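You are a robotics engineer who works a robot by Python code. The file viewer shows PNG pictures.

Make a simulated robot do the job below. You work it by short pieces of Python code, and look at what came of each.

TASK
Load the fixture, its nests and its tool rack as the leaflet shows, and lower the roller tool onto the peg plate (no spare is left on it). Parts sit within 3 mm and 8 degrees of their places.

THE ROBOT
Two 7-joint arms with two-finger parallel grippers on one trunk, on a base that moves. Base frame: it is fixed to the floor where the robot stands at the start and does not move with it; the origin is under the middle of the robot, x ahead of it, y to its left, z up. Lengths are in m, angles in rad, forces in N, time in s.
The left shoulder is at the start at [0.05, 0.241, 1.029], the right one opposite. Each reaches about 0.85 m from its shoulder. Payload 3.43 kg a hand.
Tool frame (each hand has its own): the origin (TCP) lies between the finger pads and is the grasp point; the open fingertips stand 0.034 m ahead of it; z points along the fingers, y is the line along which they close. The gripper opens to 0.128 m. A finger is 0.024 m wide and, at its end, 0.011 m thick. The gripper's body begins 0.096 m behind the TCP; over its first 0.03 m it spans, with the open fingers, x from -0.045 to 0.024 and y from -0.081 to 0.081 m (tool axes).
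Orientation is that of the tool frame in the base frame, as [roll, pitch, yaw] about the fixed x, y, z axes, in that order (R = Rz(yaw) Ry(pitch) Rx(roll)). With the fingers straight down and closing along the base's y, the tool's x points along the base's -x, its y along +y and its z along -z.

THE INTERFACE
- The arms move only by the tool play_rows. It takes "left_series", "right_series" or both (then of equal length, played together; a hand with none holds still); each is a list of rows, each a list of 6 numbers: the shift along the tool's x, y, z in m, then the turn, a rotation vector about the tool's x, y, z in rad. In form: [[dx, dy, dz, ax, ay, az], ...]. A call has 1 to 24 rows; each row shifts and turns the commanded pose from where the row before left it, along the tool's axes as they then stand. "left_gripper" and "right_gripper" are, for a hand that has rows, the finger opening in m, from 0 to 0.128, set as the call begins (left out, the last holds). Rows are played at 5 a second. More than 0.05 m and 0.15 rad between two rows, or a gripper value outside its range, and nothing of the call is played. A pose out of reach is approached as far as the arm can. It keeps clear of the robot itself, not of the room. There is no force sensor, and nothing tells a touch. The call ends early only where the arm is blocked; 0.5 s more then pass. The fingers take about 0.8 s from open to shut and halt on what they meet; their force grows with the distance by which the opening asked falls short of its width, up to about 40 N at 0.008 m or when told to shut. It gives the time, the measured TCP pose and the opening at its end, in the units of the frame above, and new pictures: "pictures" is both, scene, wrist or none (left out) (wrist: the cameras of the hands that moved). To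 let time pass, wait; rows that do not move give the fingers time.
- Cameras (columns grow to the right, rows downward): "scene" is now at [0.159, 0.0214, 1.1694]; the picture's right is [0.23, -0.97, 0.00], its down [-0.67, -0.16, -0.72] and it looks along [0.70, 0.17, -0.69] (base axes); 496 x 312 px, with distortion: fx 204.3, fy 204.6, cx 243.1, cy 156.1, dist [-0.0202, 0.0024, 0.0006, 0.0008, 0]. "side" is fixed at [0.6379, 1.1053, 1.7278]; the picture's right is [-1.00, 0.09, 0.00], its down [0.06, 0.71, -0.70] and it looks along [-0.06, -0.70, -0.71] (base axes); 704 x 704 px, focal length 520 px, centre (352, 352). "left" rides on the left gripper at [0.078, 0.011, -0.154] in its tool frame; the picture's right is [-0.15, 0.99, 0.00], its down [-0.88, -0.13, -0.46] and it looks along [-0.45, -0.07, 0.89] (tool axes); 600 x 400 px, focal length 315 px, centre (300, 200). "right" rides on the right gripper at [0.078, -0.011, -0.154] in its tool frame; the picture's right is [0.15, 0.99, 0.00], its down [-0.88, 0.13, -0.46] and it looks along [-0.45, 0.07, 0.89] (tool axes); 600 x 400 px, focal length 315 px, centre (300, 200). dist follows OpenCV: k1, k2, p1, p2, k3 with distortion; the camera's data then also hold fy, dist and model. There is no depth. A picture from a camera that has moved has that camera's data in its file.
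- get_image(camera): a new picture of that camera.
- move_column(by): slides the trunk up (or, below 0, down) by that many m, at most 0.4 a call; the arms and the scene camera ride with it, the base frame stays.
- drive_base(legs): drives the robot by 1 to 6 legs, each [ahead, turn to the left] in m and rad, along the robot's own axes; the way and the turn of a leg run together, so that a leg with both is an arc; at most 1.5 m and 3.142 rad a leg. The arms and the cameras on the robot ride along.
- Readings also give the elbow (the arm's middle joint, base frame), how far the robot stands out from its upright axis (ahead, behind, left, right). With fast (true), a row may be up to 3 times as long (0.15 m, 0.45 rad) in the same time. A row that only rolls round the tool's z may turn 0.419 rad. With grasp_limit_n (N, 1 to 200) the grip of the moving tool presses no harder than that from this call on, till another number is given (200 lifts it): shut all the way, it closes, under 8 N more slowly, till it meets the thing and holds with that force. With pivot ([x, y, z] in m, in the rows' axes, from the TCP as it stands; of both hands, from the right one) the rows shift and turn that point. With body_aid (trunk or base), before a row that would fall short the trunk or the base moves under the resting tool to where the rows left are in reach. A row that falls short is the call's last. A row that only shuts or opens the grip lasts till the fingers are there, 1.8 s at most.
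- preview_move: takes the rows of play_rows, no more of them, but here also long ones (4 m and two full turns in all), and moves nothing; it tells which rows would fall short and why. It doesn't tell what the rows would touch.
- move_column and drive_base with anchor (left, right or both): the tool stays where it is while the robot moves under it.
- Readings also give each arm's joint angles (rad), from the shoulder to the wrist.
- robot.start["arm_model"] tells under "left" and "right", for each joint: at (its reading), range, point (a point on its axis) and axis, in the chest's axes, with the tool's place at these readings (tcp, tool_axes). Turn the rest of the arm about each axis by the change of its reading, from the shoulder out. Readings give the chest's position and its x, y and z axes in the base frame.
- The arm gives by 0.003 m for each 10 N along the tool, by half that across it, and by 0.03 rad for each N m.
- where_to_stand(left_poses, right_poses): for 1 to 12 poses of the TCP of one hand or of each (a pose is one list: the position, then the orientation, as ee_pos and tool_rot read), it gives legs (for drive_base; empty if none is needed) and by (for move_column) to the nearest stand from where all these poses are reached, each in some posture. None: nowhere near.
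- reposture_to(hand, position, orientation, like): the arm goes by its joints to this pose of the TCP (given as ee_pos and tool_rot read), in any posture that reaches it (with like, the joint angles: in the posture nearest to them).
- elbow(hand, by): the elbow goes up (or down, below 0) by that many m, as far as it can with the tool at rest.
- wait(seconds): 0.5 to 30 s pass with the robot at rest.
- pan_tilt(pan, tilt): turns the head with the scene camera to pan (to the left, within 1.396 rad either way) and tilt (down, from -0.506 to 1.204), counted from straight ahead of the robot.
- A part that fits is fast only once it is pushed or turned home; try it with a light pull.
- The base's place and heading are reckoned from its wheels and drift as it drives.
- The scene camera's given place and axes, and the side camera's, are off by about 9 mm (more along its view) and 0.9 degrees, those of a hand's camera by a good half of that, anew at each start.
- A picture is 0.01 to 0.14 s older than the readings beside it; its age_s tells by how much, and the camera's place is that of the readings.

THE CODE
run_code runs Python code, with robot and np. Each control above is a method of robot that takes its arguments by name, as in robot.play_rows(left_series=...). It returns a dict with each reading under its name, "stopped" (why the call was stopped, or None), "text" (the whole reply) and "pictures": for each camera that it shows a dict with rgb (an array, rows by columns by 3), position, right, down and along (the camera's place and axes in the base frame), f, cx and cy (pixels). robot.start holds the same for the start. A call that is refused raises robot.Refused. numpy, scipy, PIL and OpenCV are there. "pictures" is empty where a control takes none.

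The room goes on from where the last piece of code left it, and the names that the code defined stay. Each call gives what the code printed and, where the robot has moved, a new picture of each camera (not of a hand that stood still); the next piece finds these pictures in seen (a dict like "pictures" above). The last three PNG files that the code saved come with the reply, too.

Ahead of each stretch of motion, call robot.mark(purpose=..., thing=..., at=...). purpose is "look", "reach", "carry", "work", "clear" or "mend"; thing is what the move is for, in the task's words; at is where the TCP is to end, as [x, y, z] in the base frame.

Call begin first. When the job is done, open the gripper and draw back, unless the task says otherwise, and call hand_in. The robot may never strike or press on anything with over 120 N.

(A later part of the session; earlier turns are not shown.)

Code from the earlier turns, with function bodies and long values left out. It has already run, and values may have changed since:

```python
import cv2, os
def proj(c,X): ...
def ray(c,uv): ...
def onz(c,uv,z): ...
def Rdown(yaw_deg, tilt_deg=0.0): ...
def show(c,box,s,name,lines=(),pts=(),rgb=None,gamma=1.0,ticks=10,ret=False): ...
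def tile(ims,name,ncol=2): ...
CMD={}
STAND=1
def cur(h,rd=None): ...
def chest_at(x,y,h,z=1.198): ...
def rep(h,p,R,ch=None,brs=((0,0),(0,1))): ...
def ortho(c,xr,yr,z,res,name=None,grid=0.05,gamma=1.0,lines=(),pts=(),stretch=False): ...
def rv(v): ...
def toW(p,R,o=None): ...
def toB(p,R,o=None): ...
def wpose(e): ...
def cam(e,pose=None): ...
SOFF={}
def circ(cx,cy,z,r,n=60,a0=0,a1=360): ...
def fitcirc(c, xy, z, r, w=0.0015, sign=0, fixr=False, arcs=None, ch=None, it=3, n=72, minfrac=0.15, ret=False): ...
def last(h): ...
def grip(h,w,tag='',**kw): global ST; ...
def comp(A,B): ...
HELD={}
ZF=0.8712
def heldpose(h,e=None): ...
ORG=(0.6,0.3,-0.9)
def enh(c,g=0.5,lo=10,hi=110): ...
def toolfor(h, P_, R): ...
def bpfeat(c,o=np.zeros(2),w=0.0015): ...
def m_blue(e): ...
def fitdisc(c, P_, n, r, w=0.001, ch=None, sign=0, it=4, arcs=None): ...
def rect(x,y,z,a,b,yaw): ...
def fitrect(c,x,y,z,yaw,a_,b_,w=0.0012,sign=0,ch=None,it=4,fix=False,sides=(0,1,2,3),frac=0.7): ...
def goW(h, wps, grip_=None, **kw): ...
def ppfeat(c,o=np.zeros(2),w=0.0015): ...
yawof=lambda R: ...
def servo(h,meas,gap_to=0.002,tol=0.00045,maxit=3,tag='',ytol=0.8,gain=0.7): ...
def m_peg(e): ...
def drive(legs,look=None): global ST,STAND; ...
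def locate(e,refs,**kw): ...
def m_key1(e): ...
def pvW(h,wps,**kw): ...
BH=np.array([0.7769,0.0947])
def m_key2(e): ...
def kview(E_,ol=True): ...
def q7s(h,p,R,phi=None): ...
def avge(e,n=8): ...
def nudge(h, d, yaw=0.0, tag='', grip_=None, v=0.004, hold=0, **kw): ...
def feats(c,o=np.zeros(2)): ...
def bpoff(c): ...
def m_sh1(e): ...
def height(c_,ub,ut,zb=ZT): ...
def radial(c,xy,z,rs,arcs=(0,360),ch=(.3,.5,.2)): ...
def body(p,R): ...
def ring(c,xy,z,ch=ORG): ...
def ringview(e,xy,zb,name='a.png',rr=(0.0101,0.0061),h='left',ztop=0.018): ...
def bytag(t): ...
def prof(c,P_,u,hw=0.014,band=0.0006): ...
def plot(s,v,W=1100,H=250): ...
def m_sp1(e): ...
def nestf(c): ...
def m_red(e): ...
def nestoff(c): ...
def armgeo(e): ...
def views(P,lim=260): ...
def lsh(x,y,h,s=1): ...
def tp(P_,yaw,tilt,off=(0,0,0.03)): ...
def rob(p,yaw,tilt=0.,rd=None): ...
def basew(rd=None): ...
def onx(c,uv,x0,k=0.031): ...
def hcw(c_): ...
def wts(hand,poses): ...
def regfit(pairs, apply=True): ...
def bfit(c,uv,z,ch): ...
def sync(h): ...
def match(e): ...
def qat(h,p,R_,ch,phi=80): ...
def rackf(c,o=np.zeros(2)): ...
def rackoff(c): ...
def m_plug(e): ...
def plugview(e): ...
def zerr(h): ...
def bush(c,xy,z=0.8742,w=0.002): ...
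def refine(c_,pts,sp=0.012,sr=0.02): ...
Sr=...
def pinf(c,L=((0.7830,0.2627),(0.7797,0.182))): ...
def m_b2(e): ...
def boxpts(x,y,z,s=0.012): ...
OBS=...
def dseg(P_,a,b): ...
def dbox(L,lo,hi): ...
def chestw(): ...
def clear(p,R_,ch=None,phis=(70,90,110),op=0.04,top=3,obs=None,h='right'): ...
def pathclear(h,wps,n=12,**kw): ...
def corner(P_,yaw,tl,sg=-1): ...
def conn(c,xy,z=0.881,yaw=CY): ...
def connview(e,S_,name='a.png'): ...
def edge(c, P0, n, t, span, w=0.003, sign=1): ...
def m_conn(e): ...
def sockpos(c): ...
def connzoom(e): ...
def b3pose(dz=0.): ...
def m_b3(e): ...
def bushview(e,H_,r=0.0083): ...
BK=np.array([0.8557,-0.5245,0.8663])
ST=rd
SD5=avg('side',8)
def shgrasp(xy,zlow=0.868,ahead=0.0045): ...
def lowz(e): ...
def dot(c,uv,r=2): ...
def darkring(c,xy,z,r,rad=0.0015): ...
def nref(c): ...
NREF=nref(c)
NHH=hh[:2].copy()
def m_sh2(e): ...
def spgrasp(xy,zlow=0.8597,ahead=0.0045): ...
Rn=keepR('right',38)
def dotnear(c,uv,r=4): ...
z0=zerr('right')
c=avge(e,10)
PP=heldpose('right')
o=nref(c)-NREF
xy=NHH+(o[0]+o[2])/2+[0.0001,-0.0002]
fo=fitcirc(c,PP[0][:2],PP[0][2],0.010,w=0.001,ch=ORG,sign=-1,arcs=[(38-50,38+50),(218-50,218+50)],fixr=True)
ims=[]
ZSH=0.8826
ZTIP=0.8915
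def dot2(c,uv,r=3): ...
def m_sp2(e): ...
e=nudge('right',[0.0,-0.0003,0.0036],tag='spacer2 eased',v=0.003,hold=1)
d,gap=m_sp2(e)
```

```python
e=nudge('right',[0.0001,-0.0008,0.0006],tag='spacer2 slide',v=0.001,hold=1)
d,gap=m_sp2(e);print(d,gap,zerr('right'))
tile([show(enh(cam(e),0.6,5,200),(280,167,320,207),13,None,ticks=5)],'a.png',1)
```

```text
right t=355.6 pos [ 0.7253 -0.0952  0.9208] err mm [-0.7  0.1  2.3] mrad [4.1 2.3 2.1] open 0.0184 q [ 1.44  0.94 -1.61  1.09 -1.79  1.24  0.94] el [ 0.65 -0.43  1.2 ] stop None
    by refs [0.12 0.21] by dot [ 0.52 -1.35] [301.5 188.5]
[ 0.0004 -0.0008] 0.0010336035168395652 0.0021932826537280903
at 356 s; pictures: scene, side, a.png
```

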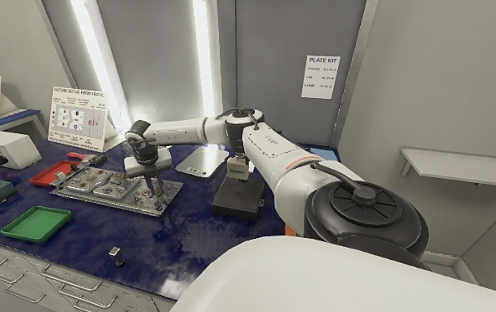

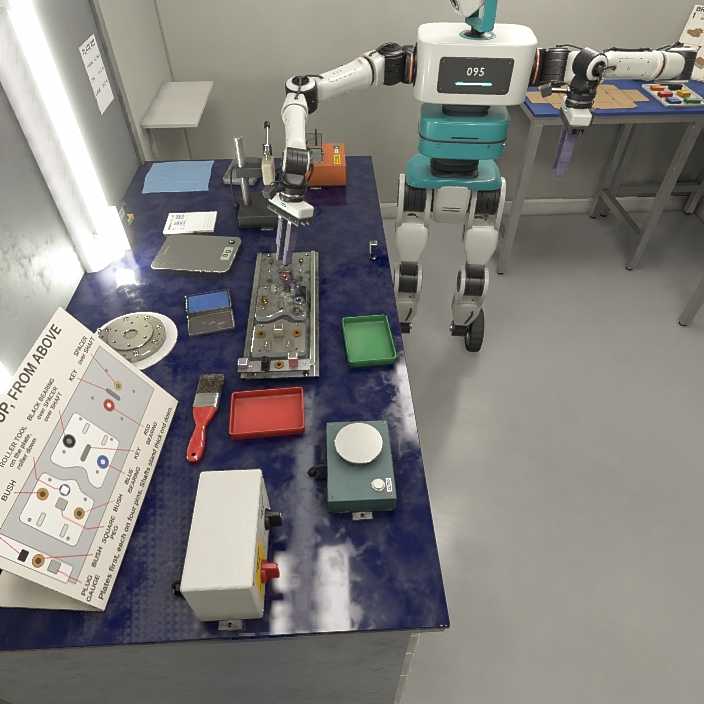

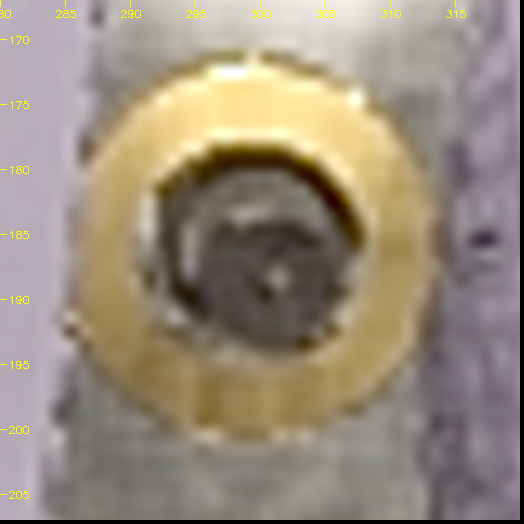

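```python
e=nudge('right',[0.0,0.0,0.0016],tag='spacer2 lifted',v=0.001,hold=1)
d,gap=m_sp2(e);print(d,gap,zerr('right'))
tile([show(enh(cam(e),0.6,5,200),(280,167,320,207),13,None,ticks=5)],'a.png',1)
```

```text
right t=356.7 pos [ 0.7263 -0.0963  0.923 ] err mm [-0.8 -0.7  2.3] mrad [2.  2.8 2.4] open 0.0184 q [ 1.44  0.94 -1.61  1.1  -1.79  1.25  0.94] el [ 0.65 -0.43  1.2 ] stop None
    by refs [0.09 0.65] by dot [0.14 1.1 ] [298.5 186. ]
[0.0001 0.0009] 0.00209738551875871 0.0027932826537281352
at 357 s; pictures: scene, side, a.png
```

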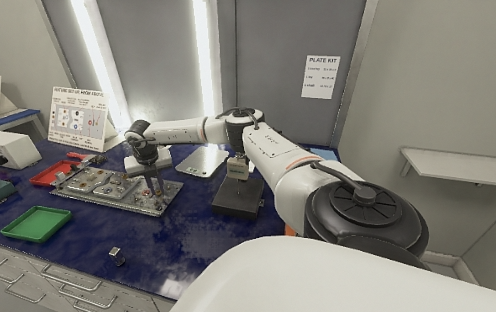

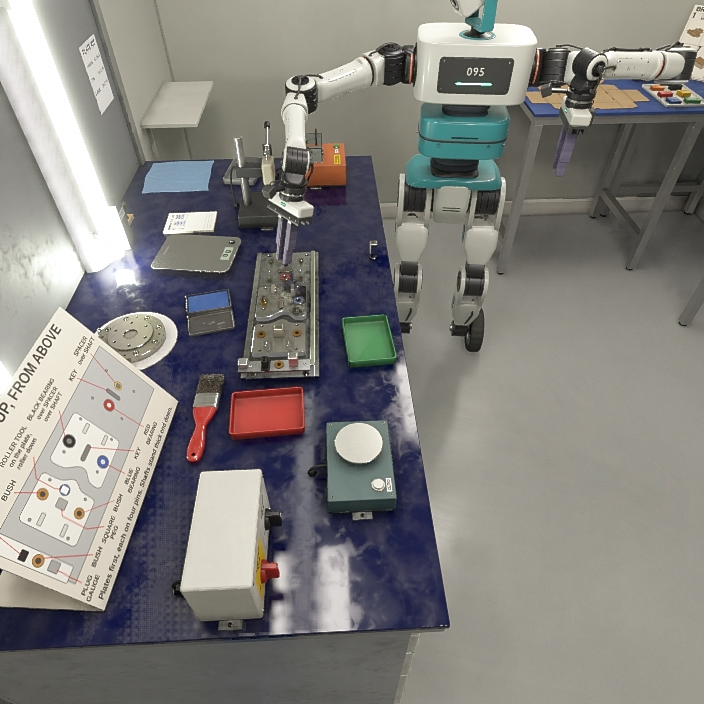

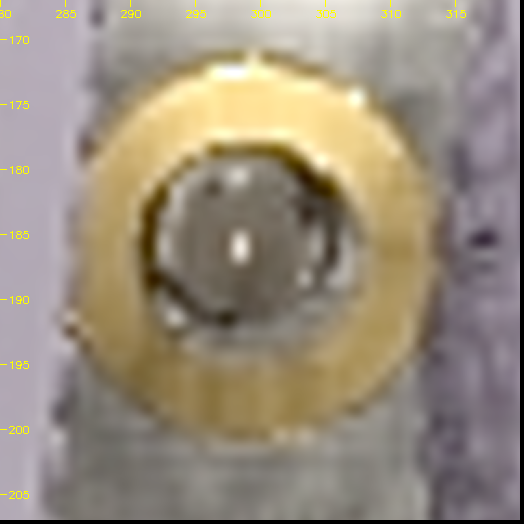

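```python
e=nudge('right',[0.0001,0.0006,-0.0011],tag='spacer2 fine',v=0.001,hold=1)
d,gap=m_sp2(e);print(d,gap,zerr('right'))
tile([show(enh(cam(e),0.6,5,200),(280,167,320,207),13,None,ticks=5)],'a.png',1)
```

```text
right t=357.6 pos [ 0.7268 -0.0955  0.9222] err mm [-0.7 -0.9  2.7] mrad [2.5 2.9 2.6] open 0.0184 q [ 1.44  0.94 -1.61  1.1  -1.79  1.25  0.94] el [ 0.65 -0.43  1.2 ] stop None
    by refs [0.05 0.71] by dot [-0.06  0.91] [298.5 186.6]
[-0.      0.0008] 0.001408936109848269 0.003093282653728102
at 358 s; pictures: scene, side, a.png
```

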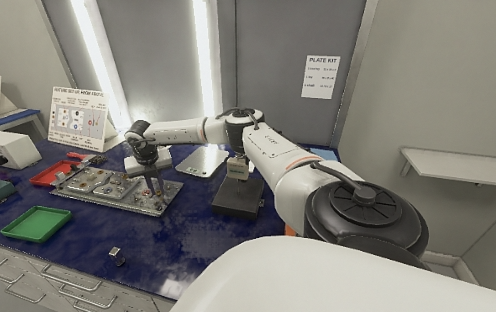

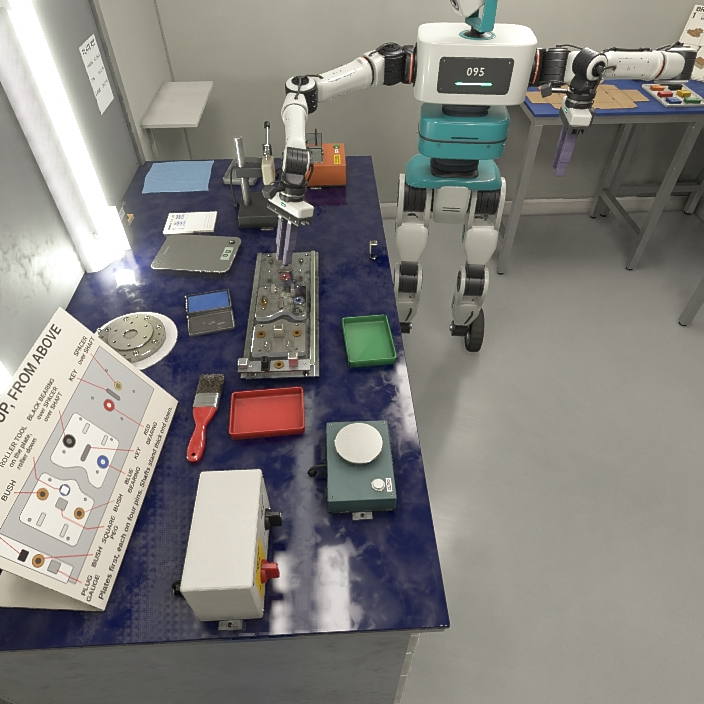

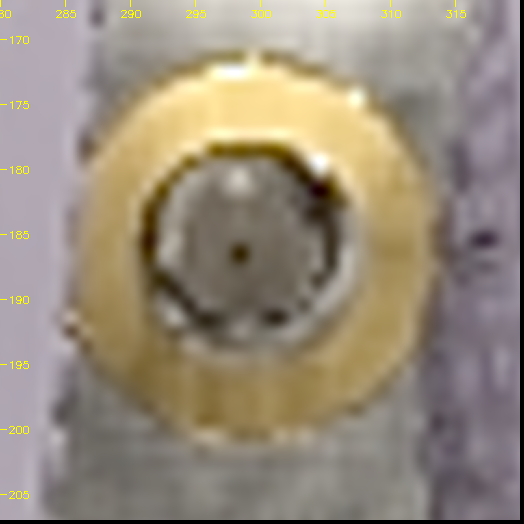

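```python
e=nudge('right',[0.0,0.0006,-0.0005],tag='spacer2 fine',v=0.001,hold=1)
d,gap=m_sp2(e);print(d,gap,zerr('right'))
tile([show(enh(cam(e),0.6,5,200),(280,167,320,207),13,None,ticks=5)],'a.png',1)
```

```text
right t=358.5 pos [ 0.7259 -0.0948  0.9205] err mm [-1.5 -0.7  1.3] mrad [1.4 2.9 3.3] open 0.0184 q [ 1.44  0.94 -1.61  1.09 -1.79  1.24  0.94] el [ 0.65 -0.43  1.2 ] stop None
    by refs [ 0.59 -0.45] by dot [-0.3  -0.25] [299.5 188.5]
[-0.     -0.0003] -0.00026400930228653863 0.0018932826537280123
at 359 s; pictures: scene, side, a.png
```

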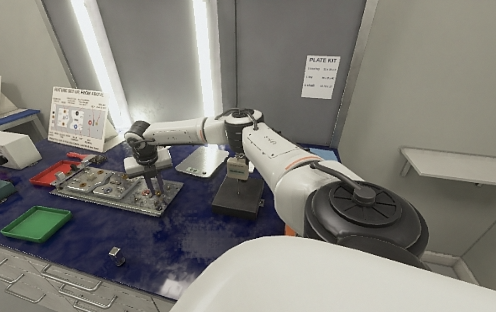

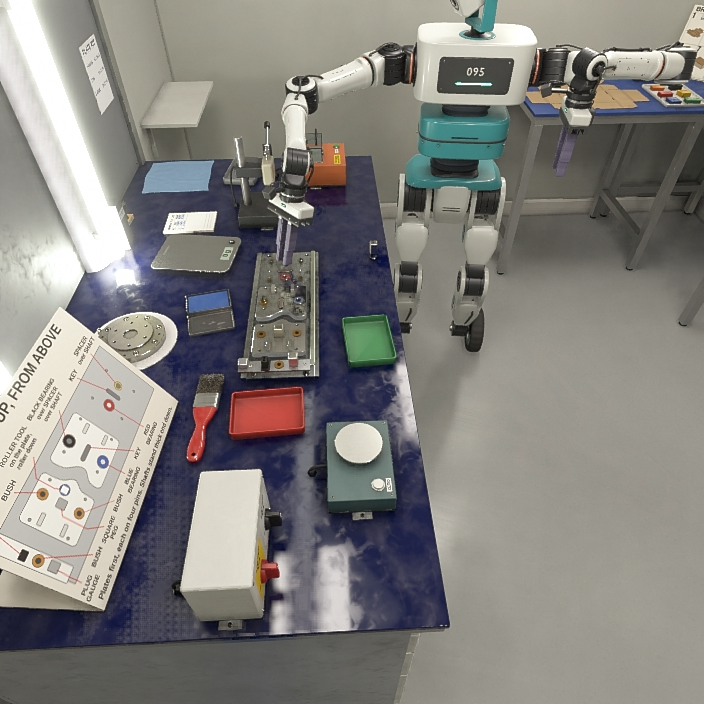

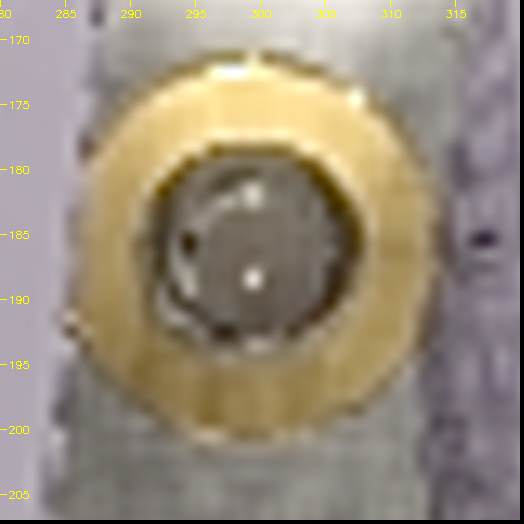

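```python
z0=zerr('right')
e=nudge('right',[0.0,-0.0002,-0.0025],tag='spacer2 down 2',v=0.0015,hold=1)
d,gap=m_sp2(e);print(d,gap,zerr('right')-z0,lowz(e)-ZF)
tile([show(enh(cam(e),0.6,5,200),(280,167,320,207),13,None,ticks=5)],'a.png',1)
```

```text
right t=359.7 pos [ 0.7253 -0.0945  0.9164] err mm [-1.3 -0.3  0.5] mrad [2.2 2.9 2.6] open 0.0184 q [ 1.43  0.93 -1.61  1.08 -1.79  1.24  0.94] el [ 0.65 -0.43  1.2 ] stop None
    by refs [-0.31 -0.32] by dot [-0.11  0.12] [299.5 188.7]
[-0.0002 -0.    ] -0.003340704482330148 -0.0016000000000000458 0.007669317411418963
at 360 s; pictures: scene, side, a.png
```

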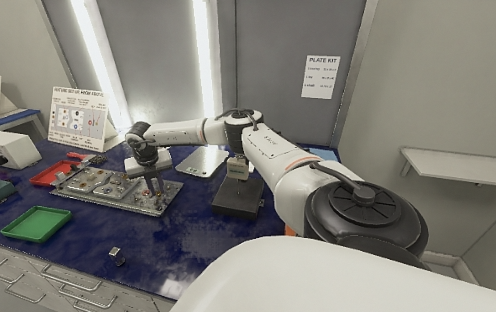

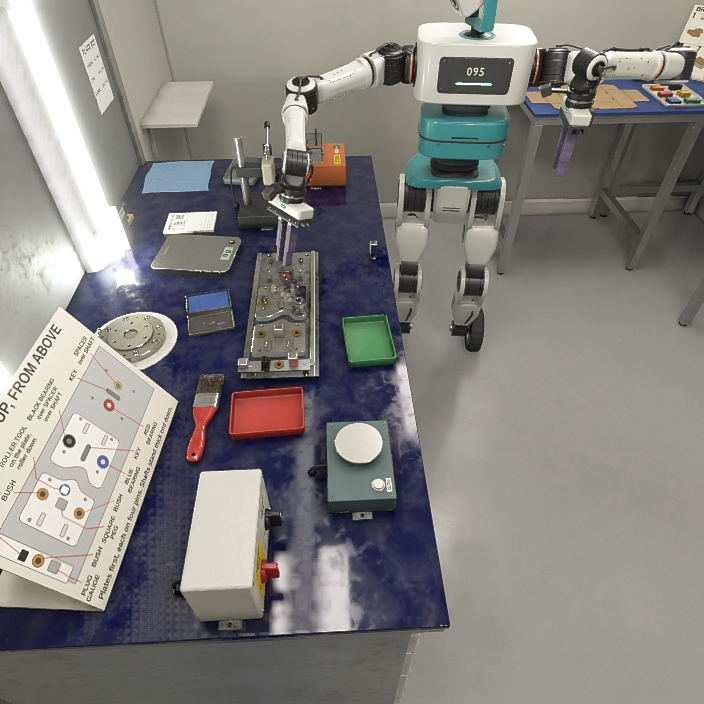

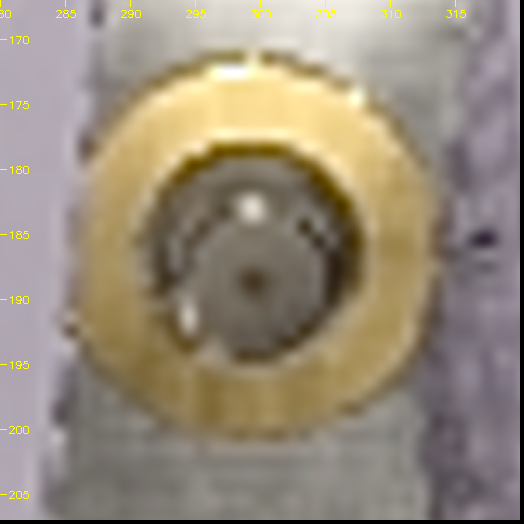

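```python
robot.mark(purpose='carry',thing='second spacer down its shaft',at=[float(x) for x in cur('right')[0]-[0,0,0.005]])
z0=zerr('right')
e=nudge('right',[0.0,0.0,-0.005],tag='spacer2 down 3',v=0.003,hold=0)
print(zerr('right')-z0,lowz(e)-ZF)
robot.mark(purpose='clear',thing='second spacer',at=[float(x) for x in cur('right')[0]+[0,0,0.06]])
e=grip('right',0.027,'spacer2 released');c=avge(e,8);o=nref(c)-NREF;xy=NHH+(o[0]+o[2])/2
f=fitcirc(c,xy,ZF+0.004,0.010,w=0.0012,ch=ORG,sign=-1);print(f,xy)
L=[(proj(c,circ(*xy,z_,r_)),col) for z_,r_,col in [(ZTIP,0.004,(0,255,255)),(ZSH,0.006,(255,0,0)),(ZF+0.004,0.01,(0,255,0))]]
tile([show(enh(c,0.8,5,230),(275,160,325,210),10,None,ticks=5,lines=L_) for L_ in (L,[])],'a.png')
```

```text
right t=360.7 pos [ 0.7262 -0.0951  0.9131] err mm [-0.8 -0.5  2. ] mrad [2.3 3.1 2. ] open 0.0184 q [ 1.43  0.93 -1.61  1.08 -1.79  1.23  0.94] el [ 0.65 -0.43  1.19] stop None
0.0017000000000000348 0.0037307638279323596
right t=361.5 pos [ 0.7262 -0.095   0.9131] err mm [-0.8 -0.4  1.9] mrad [2.3 3.1 2. ] open 0.0268 q [ 1.43  0.93 -1.61  1.08 -1.79  1.23  0.94] el [ 0.65 -0.43  1.19] stop None
[ 0.7256 -0.0843  0.01    0.0001] [ 0.7259 -0.0841]
at 362 s; pictures: scene, right, side, a.png
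```

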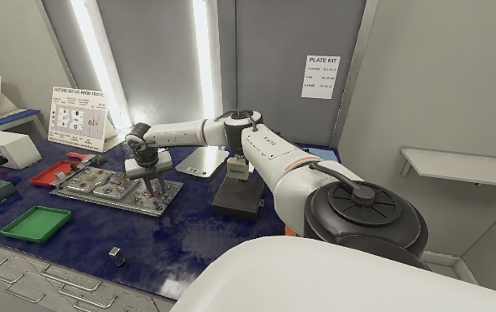

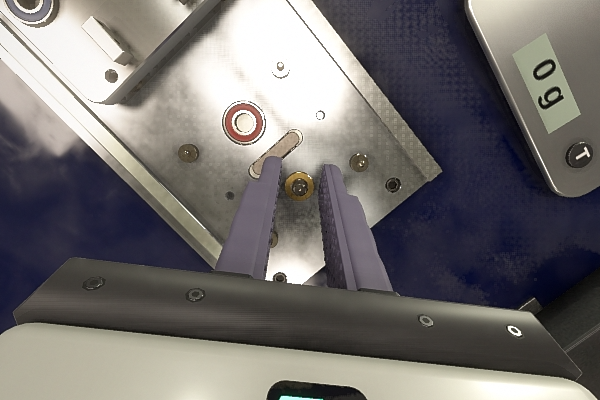

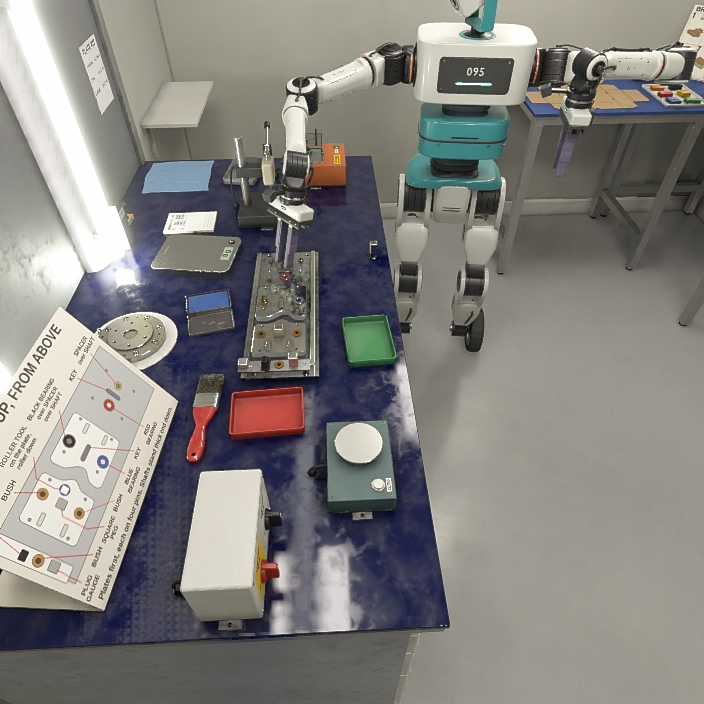

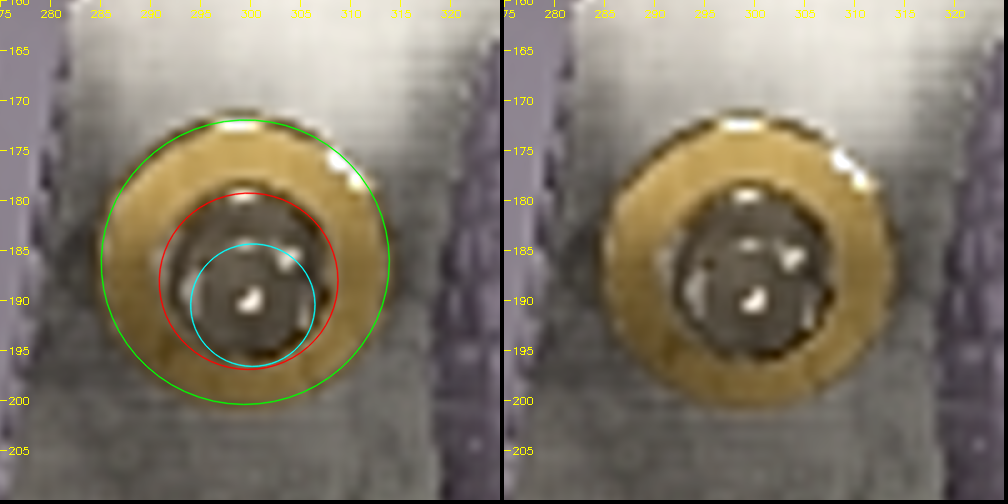

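```python
OBS['tray']=np.array([[x,y,z] for x in np.linspace(0.82,0.95,14) for y in np.linspace(-0.70,-0.556-(x-0.82)*0.27,12) for z in (0.859,0.882)])
for yaw,tl in [(0,0),(-20,0),(-45,0),(-70,0),(-90,0),(-20,4),(0,5)]:
    p,R=tp(np.r_[BK[:2],0.8625],yaw,tl,off=(0,0,0.0335));print('BK',yaw,tl,p.round(3),clear(p,R,op=0.038,top=4,phis=(80,90,110)),qat('right',p,R,chestw(),90))
RO=np.array([0.485,-0.115]);RP=np.array([0.742,0.189])
for (bx,by,hd) in [(0.15,-0.33,80),(0.15,-0.35,80),(0.15,-0.37,88),(0.15,-0.39,88)]:
    ch=chest_at(bx,by,hd,1.221);print('--',bx,by,hd,lsh(bx,by,hd,-1))
    for nm,P_,yts in [('BH',np.r_[BH[:2],0.90],[(20,0),(50,0)]),('roll',np.r_[RO,0.893],[(180,-18),(180,-22),(90,18),(90,0)]),('place',np.r_[RP,0.925],[(88,-18),(88,-22)])]:
        for yaw,tl in yts:
            p,R=tp(P_,yaw,tl,off=(0,0,0.03));print('  ',nm,yaw,tl,clear(p,R,ch,op=0.03,phis=(80,90,110),top=2),'|',rep('right',p,R,ch,brs=((0,1),)),qat('right',p,R,ch,90))
```

```text
BK 0 0 [ 0.856 -0.524  0.896] d=0.484 tray/fing 2 guard/elbow 16 gbase/fing 31 ghead/body 35 (90, (1, 1), [1.89, 2.03, -1.99, 1.45, -1.7, 1.43, 0.85], [0.645, -0.735, 1.176], 0.53)
BK -20 0 [ 0.856 -0.524  0.896] d=0.484 tray/fing 1 guard/elbow 16 gbase/fing 29 lever/wrist 37 (90, (1, 1), [1.89, 2.03, -1.99, 1.45, -1.7, 1.43, 1.2], [0.645, -0.735, 1.176], 0.53)
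BK -45 0 [ 0.856 -0.524  0.896] d=0.484 tray/fing 2 guard/elbow 16 gbase/fing 34 lever/wrist 37 (90, (1, 1), [1.89, 2.03, -1.99, 1.45, -1.7, 1.43, 1.64], [0.645, -0.735, 1.176], 0.53)
BK -70 0 [ 0.856 -0.524  0.896] d=0.484 tray/fing 8 guard/elbow 16 lever/wrist 37 gbase/fing 48 (90, (1, 1), [1.89, 2.03, -1.99, 1.45, -1.7, 1.43, 2.07], [0.645, -0.735, 1.176], 0.53)
BK -90 0 [ 0.856 -0.524  0.896] d=0.484 guard/elbow 16 tray/fing 19 lever/wrist 37 gbase/fing 56 (90, (1, 1), [1.89, 2.03, -1.99, 1.45, -1.7, 1.43, 2.42], [0.645, -0.735, 1.176], 0.53)
BK -20 4 [ 0.858 -0.525  0.896] d=0.501 tray/fing 1 guard/elbow 19 gbase/fing 29 garm/body 41 (90, (1, 1), [1.92, 2.01, -2.0, 1.35, -1.62, 1.46, 1.13], [0.65, -0.727, 1.176], 0.55)
BK 0 5 [ 0.859 -0.524  0.896] d=0.507 tray/fing 2 guard/elbow 21 gbase/fing 31 ghead/body 44 (90, (1, 1), [1.94, 1.98, -2.03, 1.32, -1.62, 1.49, 0.77], [0.654, -0.719, 1.176], 0.52)
-- 0.15 -0.33 80 [ 0.3962 -0.3226]
   BH 20 0 d=0.568 ghead/elbow 136 scale/fing 137 | d=0.568 az= -32 (0, 1) -160..-30 50..160 (90, (0, 1), [1.41, 1.0, -1.47, 0.89, -1.61, 1.48, 0.94], [0.674, -0.187, 1.193], 0.52)
   BH 50 0 d=0.568 ghead/elbow 136 scale/fing 137 | d=0.568 az= -32 (0, 1) -160..-30 50..160 (90, (0, 1), [1.41, 1.0, -1.47, 0.89, -1.61, 1.48, 0.41], [0.674, -0.187, 1.193], 0.52)
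   roll 180 -18 d=0.279 ghead/elbow 20 lever/elbow 23 | d=0.279 az= -29 (0, 1) -50..-35 85..125 (90, (0, 1), [-0.65, 1.43, 0.4, 2.32, -1.54, 1.32, -1.1], [0.698, -0.383, 1.181], 0.51)
   roll 180 -22 d=0.292 ghead/elbow 22 lever/elbow 25 | d=0.292 az= -32 (0, 1) -55..-30 85..130 (90, (0, 1), [-0.74, 1.4, 0.49, 2.28, -1.47, 1.31, -1.19], [0.696, -0.392, 1.177], 0.41)
   roll 90 18 d=0.312 ghead/elbow 48 lever/elbow 77 | d=0.312 az=  -7 (0, 1) 65..105 (90, (0, 1), [1.26, 1.19, -1.49, 2.2, -1.56, 1.68, 0.84], [0.695, -0.246, 1.181], 0.33)
   roll 90 0 d=0.234 ghead/elbow 14 lever/elbow 26 | d=0.234 az= -13 (0, 1) 80..115 (90, (0, 1), [0.92, 1.41, -1.18, 2.49, -1.83, 1.5, 0.89], [0.705, -0.318, 1.187], 0.51)
   place 88 -18 d=0.551 ghead/elbow 137 lever/elbow 163 | d=0.551 az= -29 (0, 1) -145..-30 55..170 (90, (0, 1), [1.44, 1.0, -1.5, 1.02, -1.57, 1.19, -0.12], [0.674, -0.186, 1.199], 0.82)
   place 88 -22 d=0.538 ghead/elbow 116 lever/elbow 141 | d=0.538 az= -30 (0, 1) -145..-30 55..170 (90, (0, 1), [1.41, 1.07, -1.48, 1.12, -1.58, 1.11, -0.1], [0.683, -0.205, 1.196], 0.9)
-- 0.15 -0.35 80 [ 0.3962 -0.3426]
   BH 20 0 d=0.582 scale/fing 137 ghead/elbow 149 | d=0.582 az= -31 (0, 1) -160..-35 50..160 (90, (0, 1), [1.43, 0.91, -1.49, 0.75, -1.61, 1.48, 0.89], [0.66, -0.181, 1.193], 0.52)
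   BH 50 0 d=0.582 scale/fing 137 ghead/elbow 149 | d=0.582 az= -31 (0, 1) -160..-35 50..160 (90, (0, 1), [1.43, 0.91, -1.49, 0.75, -1.61, 1.48, 0.36], [0.66, -0.181, 1.193], 0.52)
   roll 180 -18 d=0.294 ghead/elbow 17 lever/elbow 18 | d=0.294 az= -27 (0, 1) -45..-35 85..130 (90, (0, 1), [-0.13, 1.45, -0.1, 2.27, -1.53, 1.32, -1.09], [0.702, -0.382, 1.181], 0.69)
   roll 180 -22 d=0.307 ghead/elbow 18 lever/elbow 19 | d=0.307 az= -30 (0, 1) -55..-35 85..130 (90, (0, 1), [-0.33, 1.44, 0.09, 2.22, -1.46, 1.3, -1.18], [0.7, -0.39, 1.178], 0.71)
   roll 90 18 d=0.331 ghead/elbow 49 lever/elbow 77 | d=0.331 az=  -6 (0, 1) 60..105 (90, (0, 1), [1.29, 1.14, -1.51, 2.13, -1.54, 1.68, 0.82], [0.69, -0.25, 1.181], 0.33)
   roll 90 0 d=0.252 ghead/elbow 14 lever/elbow 26 | d=0.252 az= -11 (0, 1) 75..115 (90, (0, 1), [1.1, 1.36, -1.34, 2.42, -1.81, 1.49, 0.89], [0.704, -0.319, 1.187], 0.51)
   place 88 -18 d=0.567 ghead/elbow 147 lever/elbow 172 | d=0.567 az= -27 (0, 1) -145..-30 50..170 (90, (0, 1), [1.46, 0.92, -1.51, 0.9, -1.55, 1.19, -0.17], [0.662, -0.183, 1.199], 0.81)
   place 88 -22 d=0.553 ghead/elbow 123 lever/elbow 148 | d=0.553 az= -28 (0, 1) -145..-30 50..170 (90, (0, 1), [1.43, 0.99, -1.49, 1.01, -1.56, 1.11, -0.13], [0.673, -0.203, 1.196], 0.9)
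-- 0.15 -0.37 88 [ 0.3928 -0.3284]
   BH 20 0 d=0.574 scale/fing 137 ghead/elbow 143 | d=0.574 az= -40 (0, 1) -160..-30 55..160 (90, (0, 1), [1.37, 1.11, -1.43, 0.83, -1.61, 1.48, 0.91], [0.666, -0.184, 1.193], 0.52)
   BH 50 0 d=0.574 scale/fing 137 ghead/elbow 143 | d=0.574 az= -40 (0, 1) -160..-30 55..160 (90, (0, 1), [1.37, 1.11, -1.43, 0.83, -1.61, 1.48, 0.39], [0.666, -0.184, 1.193], 0.52)
   roll 180 -18 d=0.286 ghead/elbow 22 lever/elbow 25 | d=0.286 az= -37 (0, 1) -65..-25 90..125 (90, (1, 1), [2.07, 1.81, -2.3, 2.3, -1.54, 1.32, -1.11], [0.696, -0.385, 1.181], 0.26)
   roll 180 -22 d=0.298 ghead/elbow 24 lever/elbow 27 | d=0.298 az= -40 (0, 1) -75..-25 90..130 (90, (1, 1), [2.06, 1.84, -2.29, 2.25, -1.47, 1.31, -1.2], [0.694, -0.393, 1.178], 0.27)
   roll 90 18 d=0.319 ghead/elbow 48 lever/elbow 77 | d=0.319 az= -15 (0, 1) 70..105 (90, (0, 1), [1.1, 1.31, -1.32, 2.18, -1.55, 1.68, 0.83], [0.691, -0.249, 1.181], 0.33)
   roll 90 0 d=0.241 ghead/elbow 17 lever/elbow 27 | d=0.241 az= -21 (0, 1) 85..115 (90, (0, 1), [-0.07, 1.48, -0.17, 2.46, -1.82, 1.49, 0.87], [0.701, -0.322, 1.187], 0.51)
   place 88 -18 d=0.558 ghead/elbow 142 lever/elbow 168 | d=0.558 az= -37 (0, 1) -145..-30 55..170 (90, (0, 1), [1.42, 1.11, -1.47, 0.97, -1.56, 1.19, -0.15], [0.667, -0.184, 1.199], 0.82)
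   place 88 -22 d=0.545 ghead/elbow 120 lever/elbow 145 | d=0.545 az= -38 (0, 1) -145..-25 60..170 (90, (0, 1), [1.36, 1.18, -1.43, 1.07, -1.57, 1.11, -0.12], [0.676, -0.204, 1.196], 0.9)
-- 0.15 -0.39 88 [ 0.3928 -0.3484]
   BH 20 0 d=0.589 scale/fing 137 ghead/elbow 158 | d=0.589 az= -39 (0, 1) -160..-30 50..160 (90, (0, 1), [1.41, 1.01, -1.46, 0.67, -1.6, 1.48, 0.85], [0.65, -0.177, 1.193], 0.52)
   BH 50 0 d=0.589 scale/fing 137 ghead/elbow 158 | d=0.589 az= -39 (0, 1) -160..-30 50..160 (90, (0, 1), [1.41, 1.01, -1.46, 0.67, -1.6, 1.48, 0.33], [0.65, -0.177, 1.193], 0.52)
   roll 180 -18 d=0.301 ghead/elbow 19 lever/elbow 21 | d=0.301 az= -35 (0, 1) -60..-40 90..130 (90, (0, 1), [-0.88, 1.39, 0.67, 2.24, -1.52, 1.32, -1.1], [0.699, -0.383, 1.181], 0.27)
   roll 180 -22 d=0.313 ghead/elbow 20 lever/elbow 22 | d=0.313 az= -37 (0, 1) -70..-35 90..130 (90, (0, 1), [-0.92, 1.36, 0.7, 2.2, -1.45, 1.3, -1.19], [0.697, -0.391, 1.178], 0.23)
   roll 90 18 d=0.337 ghead/elbow 50 lever/elbow 77 | d=0.337 az= -14 (0, 1) 65..105 (90, (0, 1), [1.18, 1.26, -1.39, 2.1, -1.54, 1.68, 0.8], [0.686, -0.254, 1.181], 0.32)
   roll 90 0 d=0.259 ghead/elbow 17 lever/elbow 27 | d=0.259 az= -20 (0, 1) 80..115 (90, (0, 1), [0.52, 1.46, -0.75, 2.4, -1.8, 1.49, 0.87], [0.701, -0.323, 1.187], 0.52)
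   place 88 -18 d=0.574 ghead/elbow 153 lever/elbow 179 | d=0.574 az= -35 (0, 1) -145..-30 50..170 (90, (0, 1), [1.44, 1.02, -1.49, 0.84, -1.54, 1.19, -0.2], [0.653, -0.181, 1.199], 0.81)
   place 88 -22 d=0.560 ghead/elbow 129 lever/elbow 154 | d=0.560 az= -36 (0, 1) -145..-30 55..170 (90, (0, 1), [1.4, 1.1, -1.46, 0.96, -1.55, 1.11, -0.16], [0.665, -0.201, 1.196], 0.89)
at 362 s; pictures: none, as the robot has not moved
```

```python
SD=dict(Sr,rgb=SD5['rgb'])
def ony(c,uv,y):
    d=ray(c,uv);return c['position']+d*(y-c['position'][1])/d[1]
ims=[show(SD,(215,110,365,235),7,None,ticks=10)]
tile(ims,'a.png',1)
for uv in [(290,134),(321,134),(316,129),(267,122)]:
    print(uv,[ony(SD,uv,y).round(3).tolist() for y in (-0.48,-0.55,-0.62,-0.70)])
print(views([0.64,-0.63,1.0],lim=260)[:6])
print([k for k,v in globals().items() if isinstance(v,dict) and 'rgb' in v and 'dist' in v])
```

```text
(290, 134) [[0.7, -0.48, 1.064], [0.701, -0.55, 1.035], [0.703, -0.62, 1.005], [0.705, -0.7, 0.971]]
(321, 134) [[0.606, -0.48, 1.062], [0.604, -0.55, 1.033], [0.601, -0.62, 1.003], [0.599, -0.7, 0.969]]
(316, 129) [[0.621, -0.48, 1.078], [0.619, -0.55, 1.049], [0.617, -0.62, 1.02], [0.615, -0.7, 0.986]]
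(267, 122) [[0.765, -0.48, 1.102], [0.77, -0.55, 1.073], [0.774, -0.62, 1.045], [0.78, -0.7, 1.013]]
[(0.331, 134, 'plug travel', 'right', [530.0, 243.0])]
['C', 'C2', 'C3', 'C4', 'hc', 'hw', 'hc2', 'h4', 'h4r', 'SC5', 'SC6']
at 362 s; pictures: a.png
```

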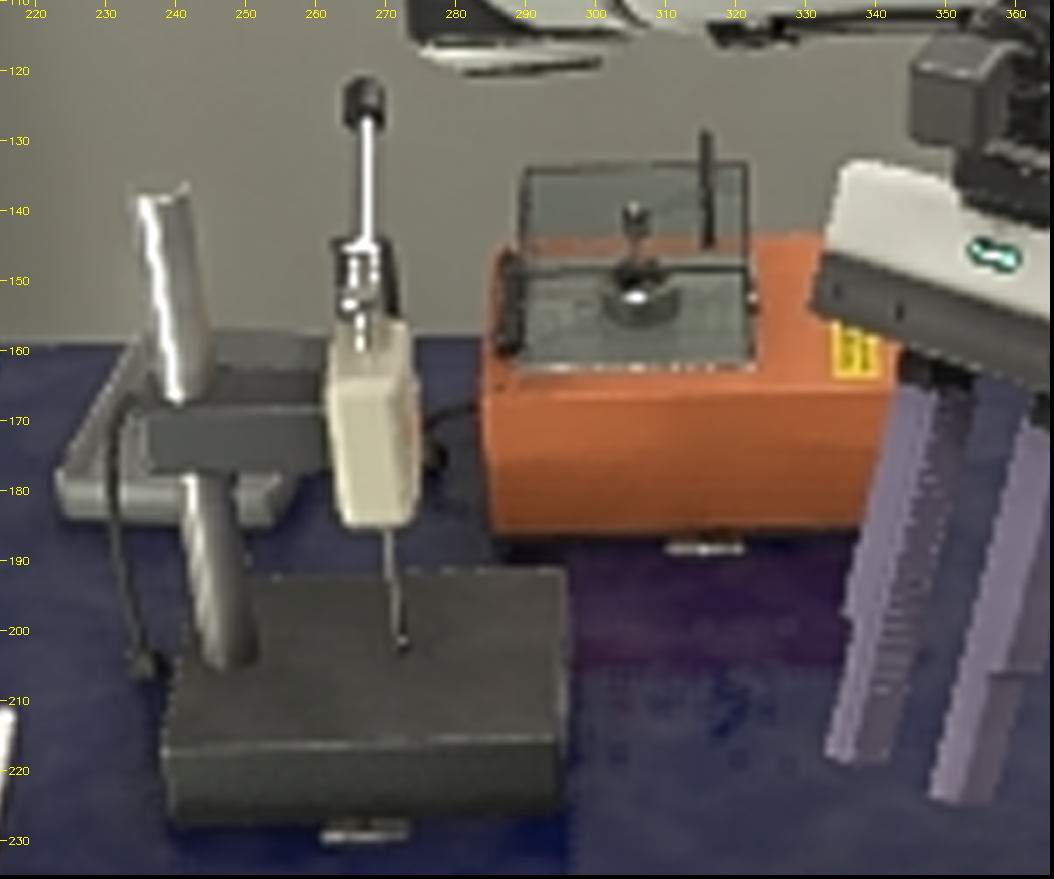

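```python
OBS['guard']=np.array([[x,y,z] for x in np.linspace(0.595,0.715,9) for y in np.linspace(-0.69,-0.55,10) for z in (0.935,1.0)]+[[0.617,-0.63,1.02]])
OBS['cable']=np.array([[0.893,-0.38,z] for z in np.linspace(0.86,1.02,12)])
YB=-85;Rg=Rdown(YB,0);pg=np.r_[BK[:2],0.8965];pv=pg+[0,0,0.06]
p0,R0=toW(*CMD['right'],SOFF[STAND])
wps=[(p0+[0,0,0.05],R0,0.02),(np.array([0.76,-0.20,1.20]),Rdown(-15,-8),0.08),(np.array([0.866,-0.53,1.21]),Rdown(-80,0),0.05),(np.array([0.862,-0.527,1.06]),Rg,0.03),(pv,Rg)]
pathclear('right',wps,n=26,op=0.04,phis=(80,90,110));t=pvW('right',wps);print(t)
```

```text
[ 0.725 -0.084  0.924] d=0.543 lever/elbow 61 ghead/elbow 73 scale/fing 105
   [ 0.725 -0.085  0.949] d=0.541 lever/elbow 63 ghead/elbow 79 scale/fing 111
   [ 0.728 -0.096  0.985] d=0.535 lever/elbow 65 ghead/elbow 87 column/elbow 121
   [ 0.733 -0.111  1.017] d=0.531 lever/elbow 68 ghead/elbow 97 column/elbow 122
   [ 0.738 -0.127  1.049] d=0.530 lever/elbow 74 ghead/elbow 110 column/elbow 127
   [ 0.742 -0.142  1.081] d=0.531 lever/elbow 83 ghead/elbow 124 column/elbow 134
   [ 0.747 -0.158  1.113] d=0.535 lever/elbow 95 ghead/elbow 141 column/elbow 144
   [ 0.752 -0.174  1.144] d=0.541 lever/elbow 109 ghead/fing 140 column/elbow 156
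   [ 0.758 -0.194  1.169] d=0.544 lever/elbow 118 ghead/fing 138 column/fing 140
   [ 0.766 -0.218  1.187] d=0.544 column/fing 122 lever/elbow 123 ghead/fing 134
   [ 0.775 -0.247  1.199] d=0.539 column/fing 103 lever/elbow 124 ghead/fing 129
   [ 0.786 -0.282  1.202] d=0.531 column/fing 83 lever/fing 116 ghead/fing 124
   [ 0.798 -0.318  1.204] d=0.524 column/fing 68 lever/fing 104 ghead/fing 122
   [ 0.809 -0.354  1.205] d=0.519 column/fing 62 lever/fing 93 ghead/fing 123
   [ 0.821 -0.39   1.206] d=0.516 column/fing 61 lever/fing 83 ghead/fing 124
   [ 0.832 -0.426  1.207] d=0.517 column/fing 62 lever/fing 75 ghead/fing 127
   [ 0.844 -0.462  1.208] d=0.520 lever/fing 71 column/fing 80 ghead/fing 136
   [ 0.855 -0.497  1.208] d=0.525 lever/fing 73 column/fing 110 ghead/fing 151
   [ 0.864 -0.525  1.186] d=0.523 lever/fing 69 column/fing 128 ghead/fing 150
   [ 0.864 -0.529  1.148] d=0.510 lever/fing 59 column/fing 126 ghead/fing 128
   [ 0.863 -0.528  1.11 ] d=0.498 lever/fing 57 ghead/fing 111 column/fing 125
   [ 0.862 -0.527  1.071] d=0.489 lever/body 55 ghead/fing 105 column/body 109
   [ 0.86  -0.526  1.033] d=0.482 lever/body 17 column/body 93 ghead/fing 103
   [ 0.858 -0.525  0.995] d=0.478 lever/body 0 tray/fing 79 ghead/body 81
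   [ 0.856 -0.525  0.969] d=0.476 lever/body 0 tray/fing 54 gbase/fing 67
   [ 0.856 -0.524  0.956] d=0.476 lever/body 5 tray/fing 42 gbase/fing 60
right hand would fall short: row 13, 14, 15, 16, 17, 18, 19, 20, 21, 22, 23, 24 (row 13: joint 1, 3, 6 at its end (1 is at the shoulder); short by 0.007 m and 0.017 rad; another posture of the arm reaches the last pose; with body_aid the robot looks for a place from which the rows are in reach)
at 362 s; pictures: scene, side
```

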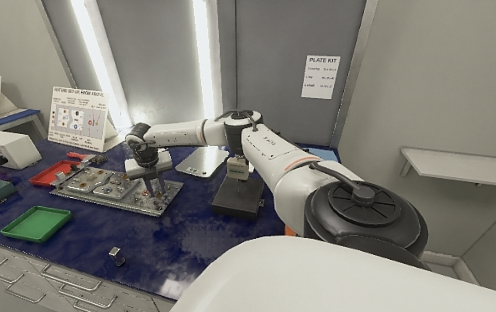

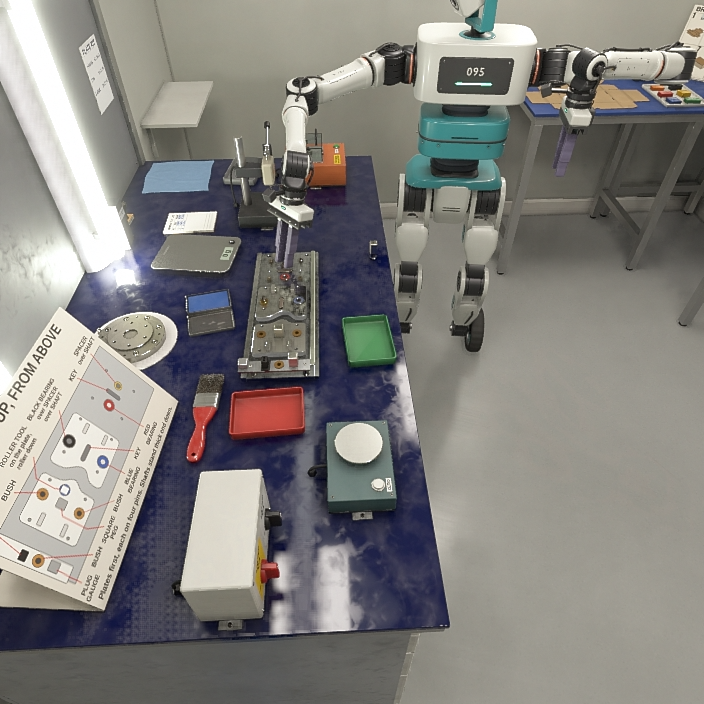

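```python
def Rlean(yaw,azd,t):
    # tool at this yaw, with the fingertips leaning t degrees toward azimuth azd
    a=np.radians(azd);return rv(np.array([np.sin(a),-np.cos(a),0])*np.radians(t))@Rdown(yaw,0)
print(Rlean(0,0,20)[:,2],Rdown(0,-20)[:,2])
YB=-55;Rg=Rdown(YB,0);pg=np.r_[BK[:2],0.8965];pv=pg+[0.018,-0.003,0.062]
wps=[(p0+[0,0,0.05],R0,0.02),(np.array([0.77,-0.115,1.03]),Rlean(30,38,17),0.05),(np.array([0.98,-0.28,1.09]),Rlean(5,25,22),0.08),(np.array([1.005,-0.49,1.04]),Rlean(-35,10,13),0.06),(pv,Rg)]
pathclear('right',wps,n=24,op=0.04,phis=(80,90,110));t=pvW('right',wps+[(pg,Rg)]);print(t)
print(clear(pg,Rg,op=0.03,top=5,phis=(80,90,110)))
```

```text
[ 0.342   0.     -0.9397] [ 0.342   0.     -0.9397]
   [ 0.725 -0.084  0.924] d=0.544 lever/elbow 61 ghead/elbow 73 scale/fing 105
   [ 0.725 -0.085  0.949] d=0.541 lever/elbow 63 ghead/elbow 79 scale/fing 111
   [ 0.739 -0.094  0.983] d=0.537 lever/elbow 62 ghead/elbow 85 scale/fing 116
   [ 0.76  -0.108  1.012] d=0.535 lever/elbow 59 ghead/elbow 93 column/elbow 119
   [ 0.785 -0.127  1.032] d=0.534 lever/elbow 55 ghead/elbow 100 column/elbow 121
   [ 0.814 -0.15   1.043] d=0.535 lever/elbow 50 ghead/elbow 106 column/body 110
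   [ 0.844 -0.173  1.051] d=0.538 lever/elbow 49 column/body 83 ghead/body 99
   [ 0.873 -0.196  1.059] d=0.544 lever/elbow 52 column/body 61 ghead/body 102
   [ 0.902 -0.219  1.068] d=0.552 column/body 45 lever/elbow 57 garm/fing 108
   [ 0.931 -0.242  1.076] d=0.562 column/body 40 lever/elbow 63 garm/fing 104
   [ 0.956 -0.27   1.08 ] d=0.570 column/body 51 lever/elbow 69 cable/fing 102
   [ 0.975 -0.304  1.08 ] d=0.573 column/body 59 lever/elbow 74 cable/fing 93
   [ 0.986 -0.34   1.075] d=0.573 column/body 63 lever/elbow 80 cable/fing 88
   [ 0.991 -0.376  1.067] d=0.571 column/body 68 lever/elbow 88 cable/fing 90
   [ 0.996 -0.413  1.058] d=0.570 column/body 78 lever/fore 96 cable/fing 101
   [ 0.999 -0.449  1.049] d=0.571 column/body 94 lever/fore 101 cable/fing 117
   [ 0.991 -0.479  1.036] d=0.566 column/body 103 lever/fore 105 cable/fing 125
   [ 0.968 -0.499  1.017] d=0.552 lever/body 99 column/body 100 tray/fing 112
   [ 0.937 -0.51   0.998] d=0.532 lever/body 75 tray/fing 87 column/body 89
   [ 0.905 -0.519  0.978] d=0.512 lever/body 57 tray/fing 63 gbase/fing 77
   [ 0.884 -0.525  0.965] d=0.500 lever/body 47 tray/fing 48 gbase/fing 62
   [ 0.874 -0.528  0.958] d=0.494 tray/fing 42 lever/body 43 gbase/fing 56
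every row is in reach
d=0.484 tray/fing 7 lever/wrist 37 gbase/fing 40 guard/body 51 garm/body 56
at 362 s; pictures: scene, side
```

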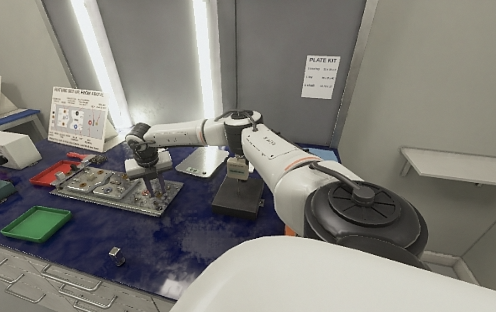

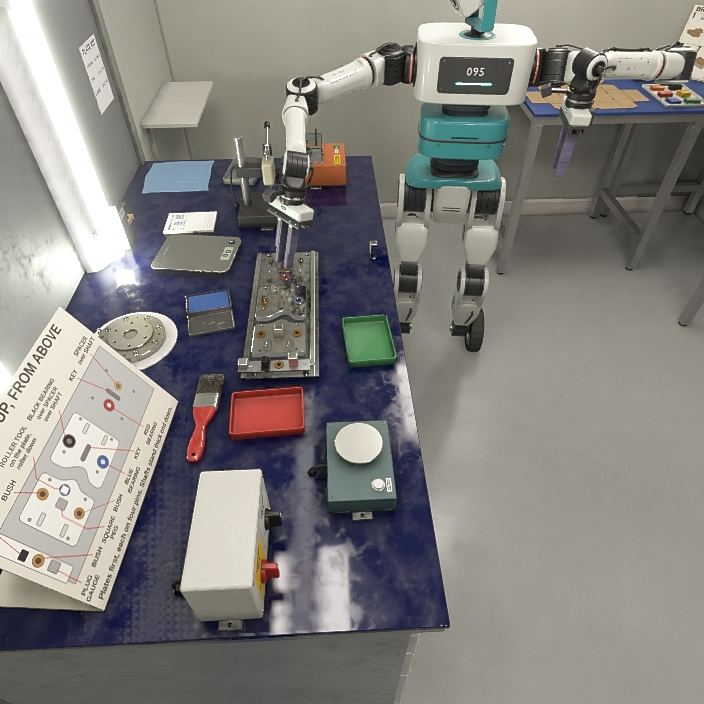

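```python
robot.mark(purpose='reach',thing='black bearing',at=list(map(float,toB(pg,Rg)[0])))
e=goW('right',wps,0.039,tag='over black',v=0.036,hold=1)
print(armgeo(e));c=avge(e,8)
ims=[ortho(enh(c,0.7,5,200),(0.80,0.92),(-0.59,-0.47),z_,0.00022,None,grid=0.01,lines=[(circ(*BK[:2],z_,0.014),(0,255,0))]) for z_ in (0.867,0.882)]
tile(ims,'a.png');err=wpose(e)[0]-toW(*CMD['right'],SOFF[STAND])[0];print(err)
```

```text
right t=364.8 pos [ 0.9719 -0.3082  1.0832] err mm [-2.  -1.1  2.6] mrad [2.3 0.6 3.7] open 0.0387 q [ 1.75  1.37 -1.48  0.87 -1.88  1.47  0.85] el [ 0.69 -0.56  1.24] stop None
right t=367.4 pos [ 0.874  -0.5385  0.9569] err mm [ 0.3 -1.2 -1.7] mrad [ 3.7  1.2 -1.1] open 0.0387 q [ 1.8   2.   -1.76  1.4  -1.66  1.57  1.76] el [ 0.65 -0.74  1.19] stop None
right d=0.491 az= -75 dz=-0.030 tilt= 0  left -0.180 up -0.014 ang 86
[ 0.0001 -0.0016 -0.0019]
at 367 s; pictures: scene, right, side, a.png
```

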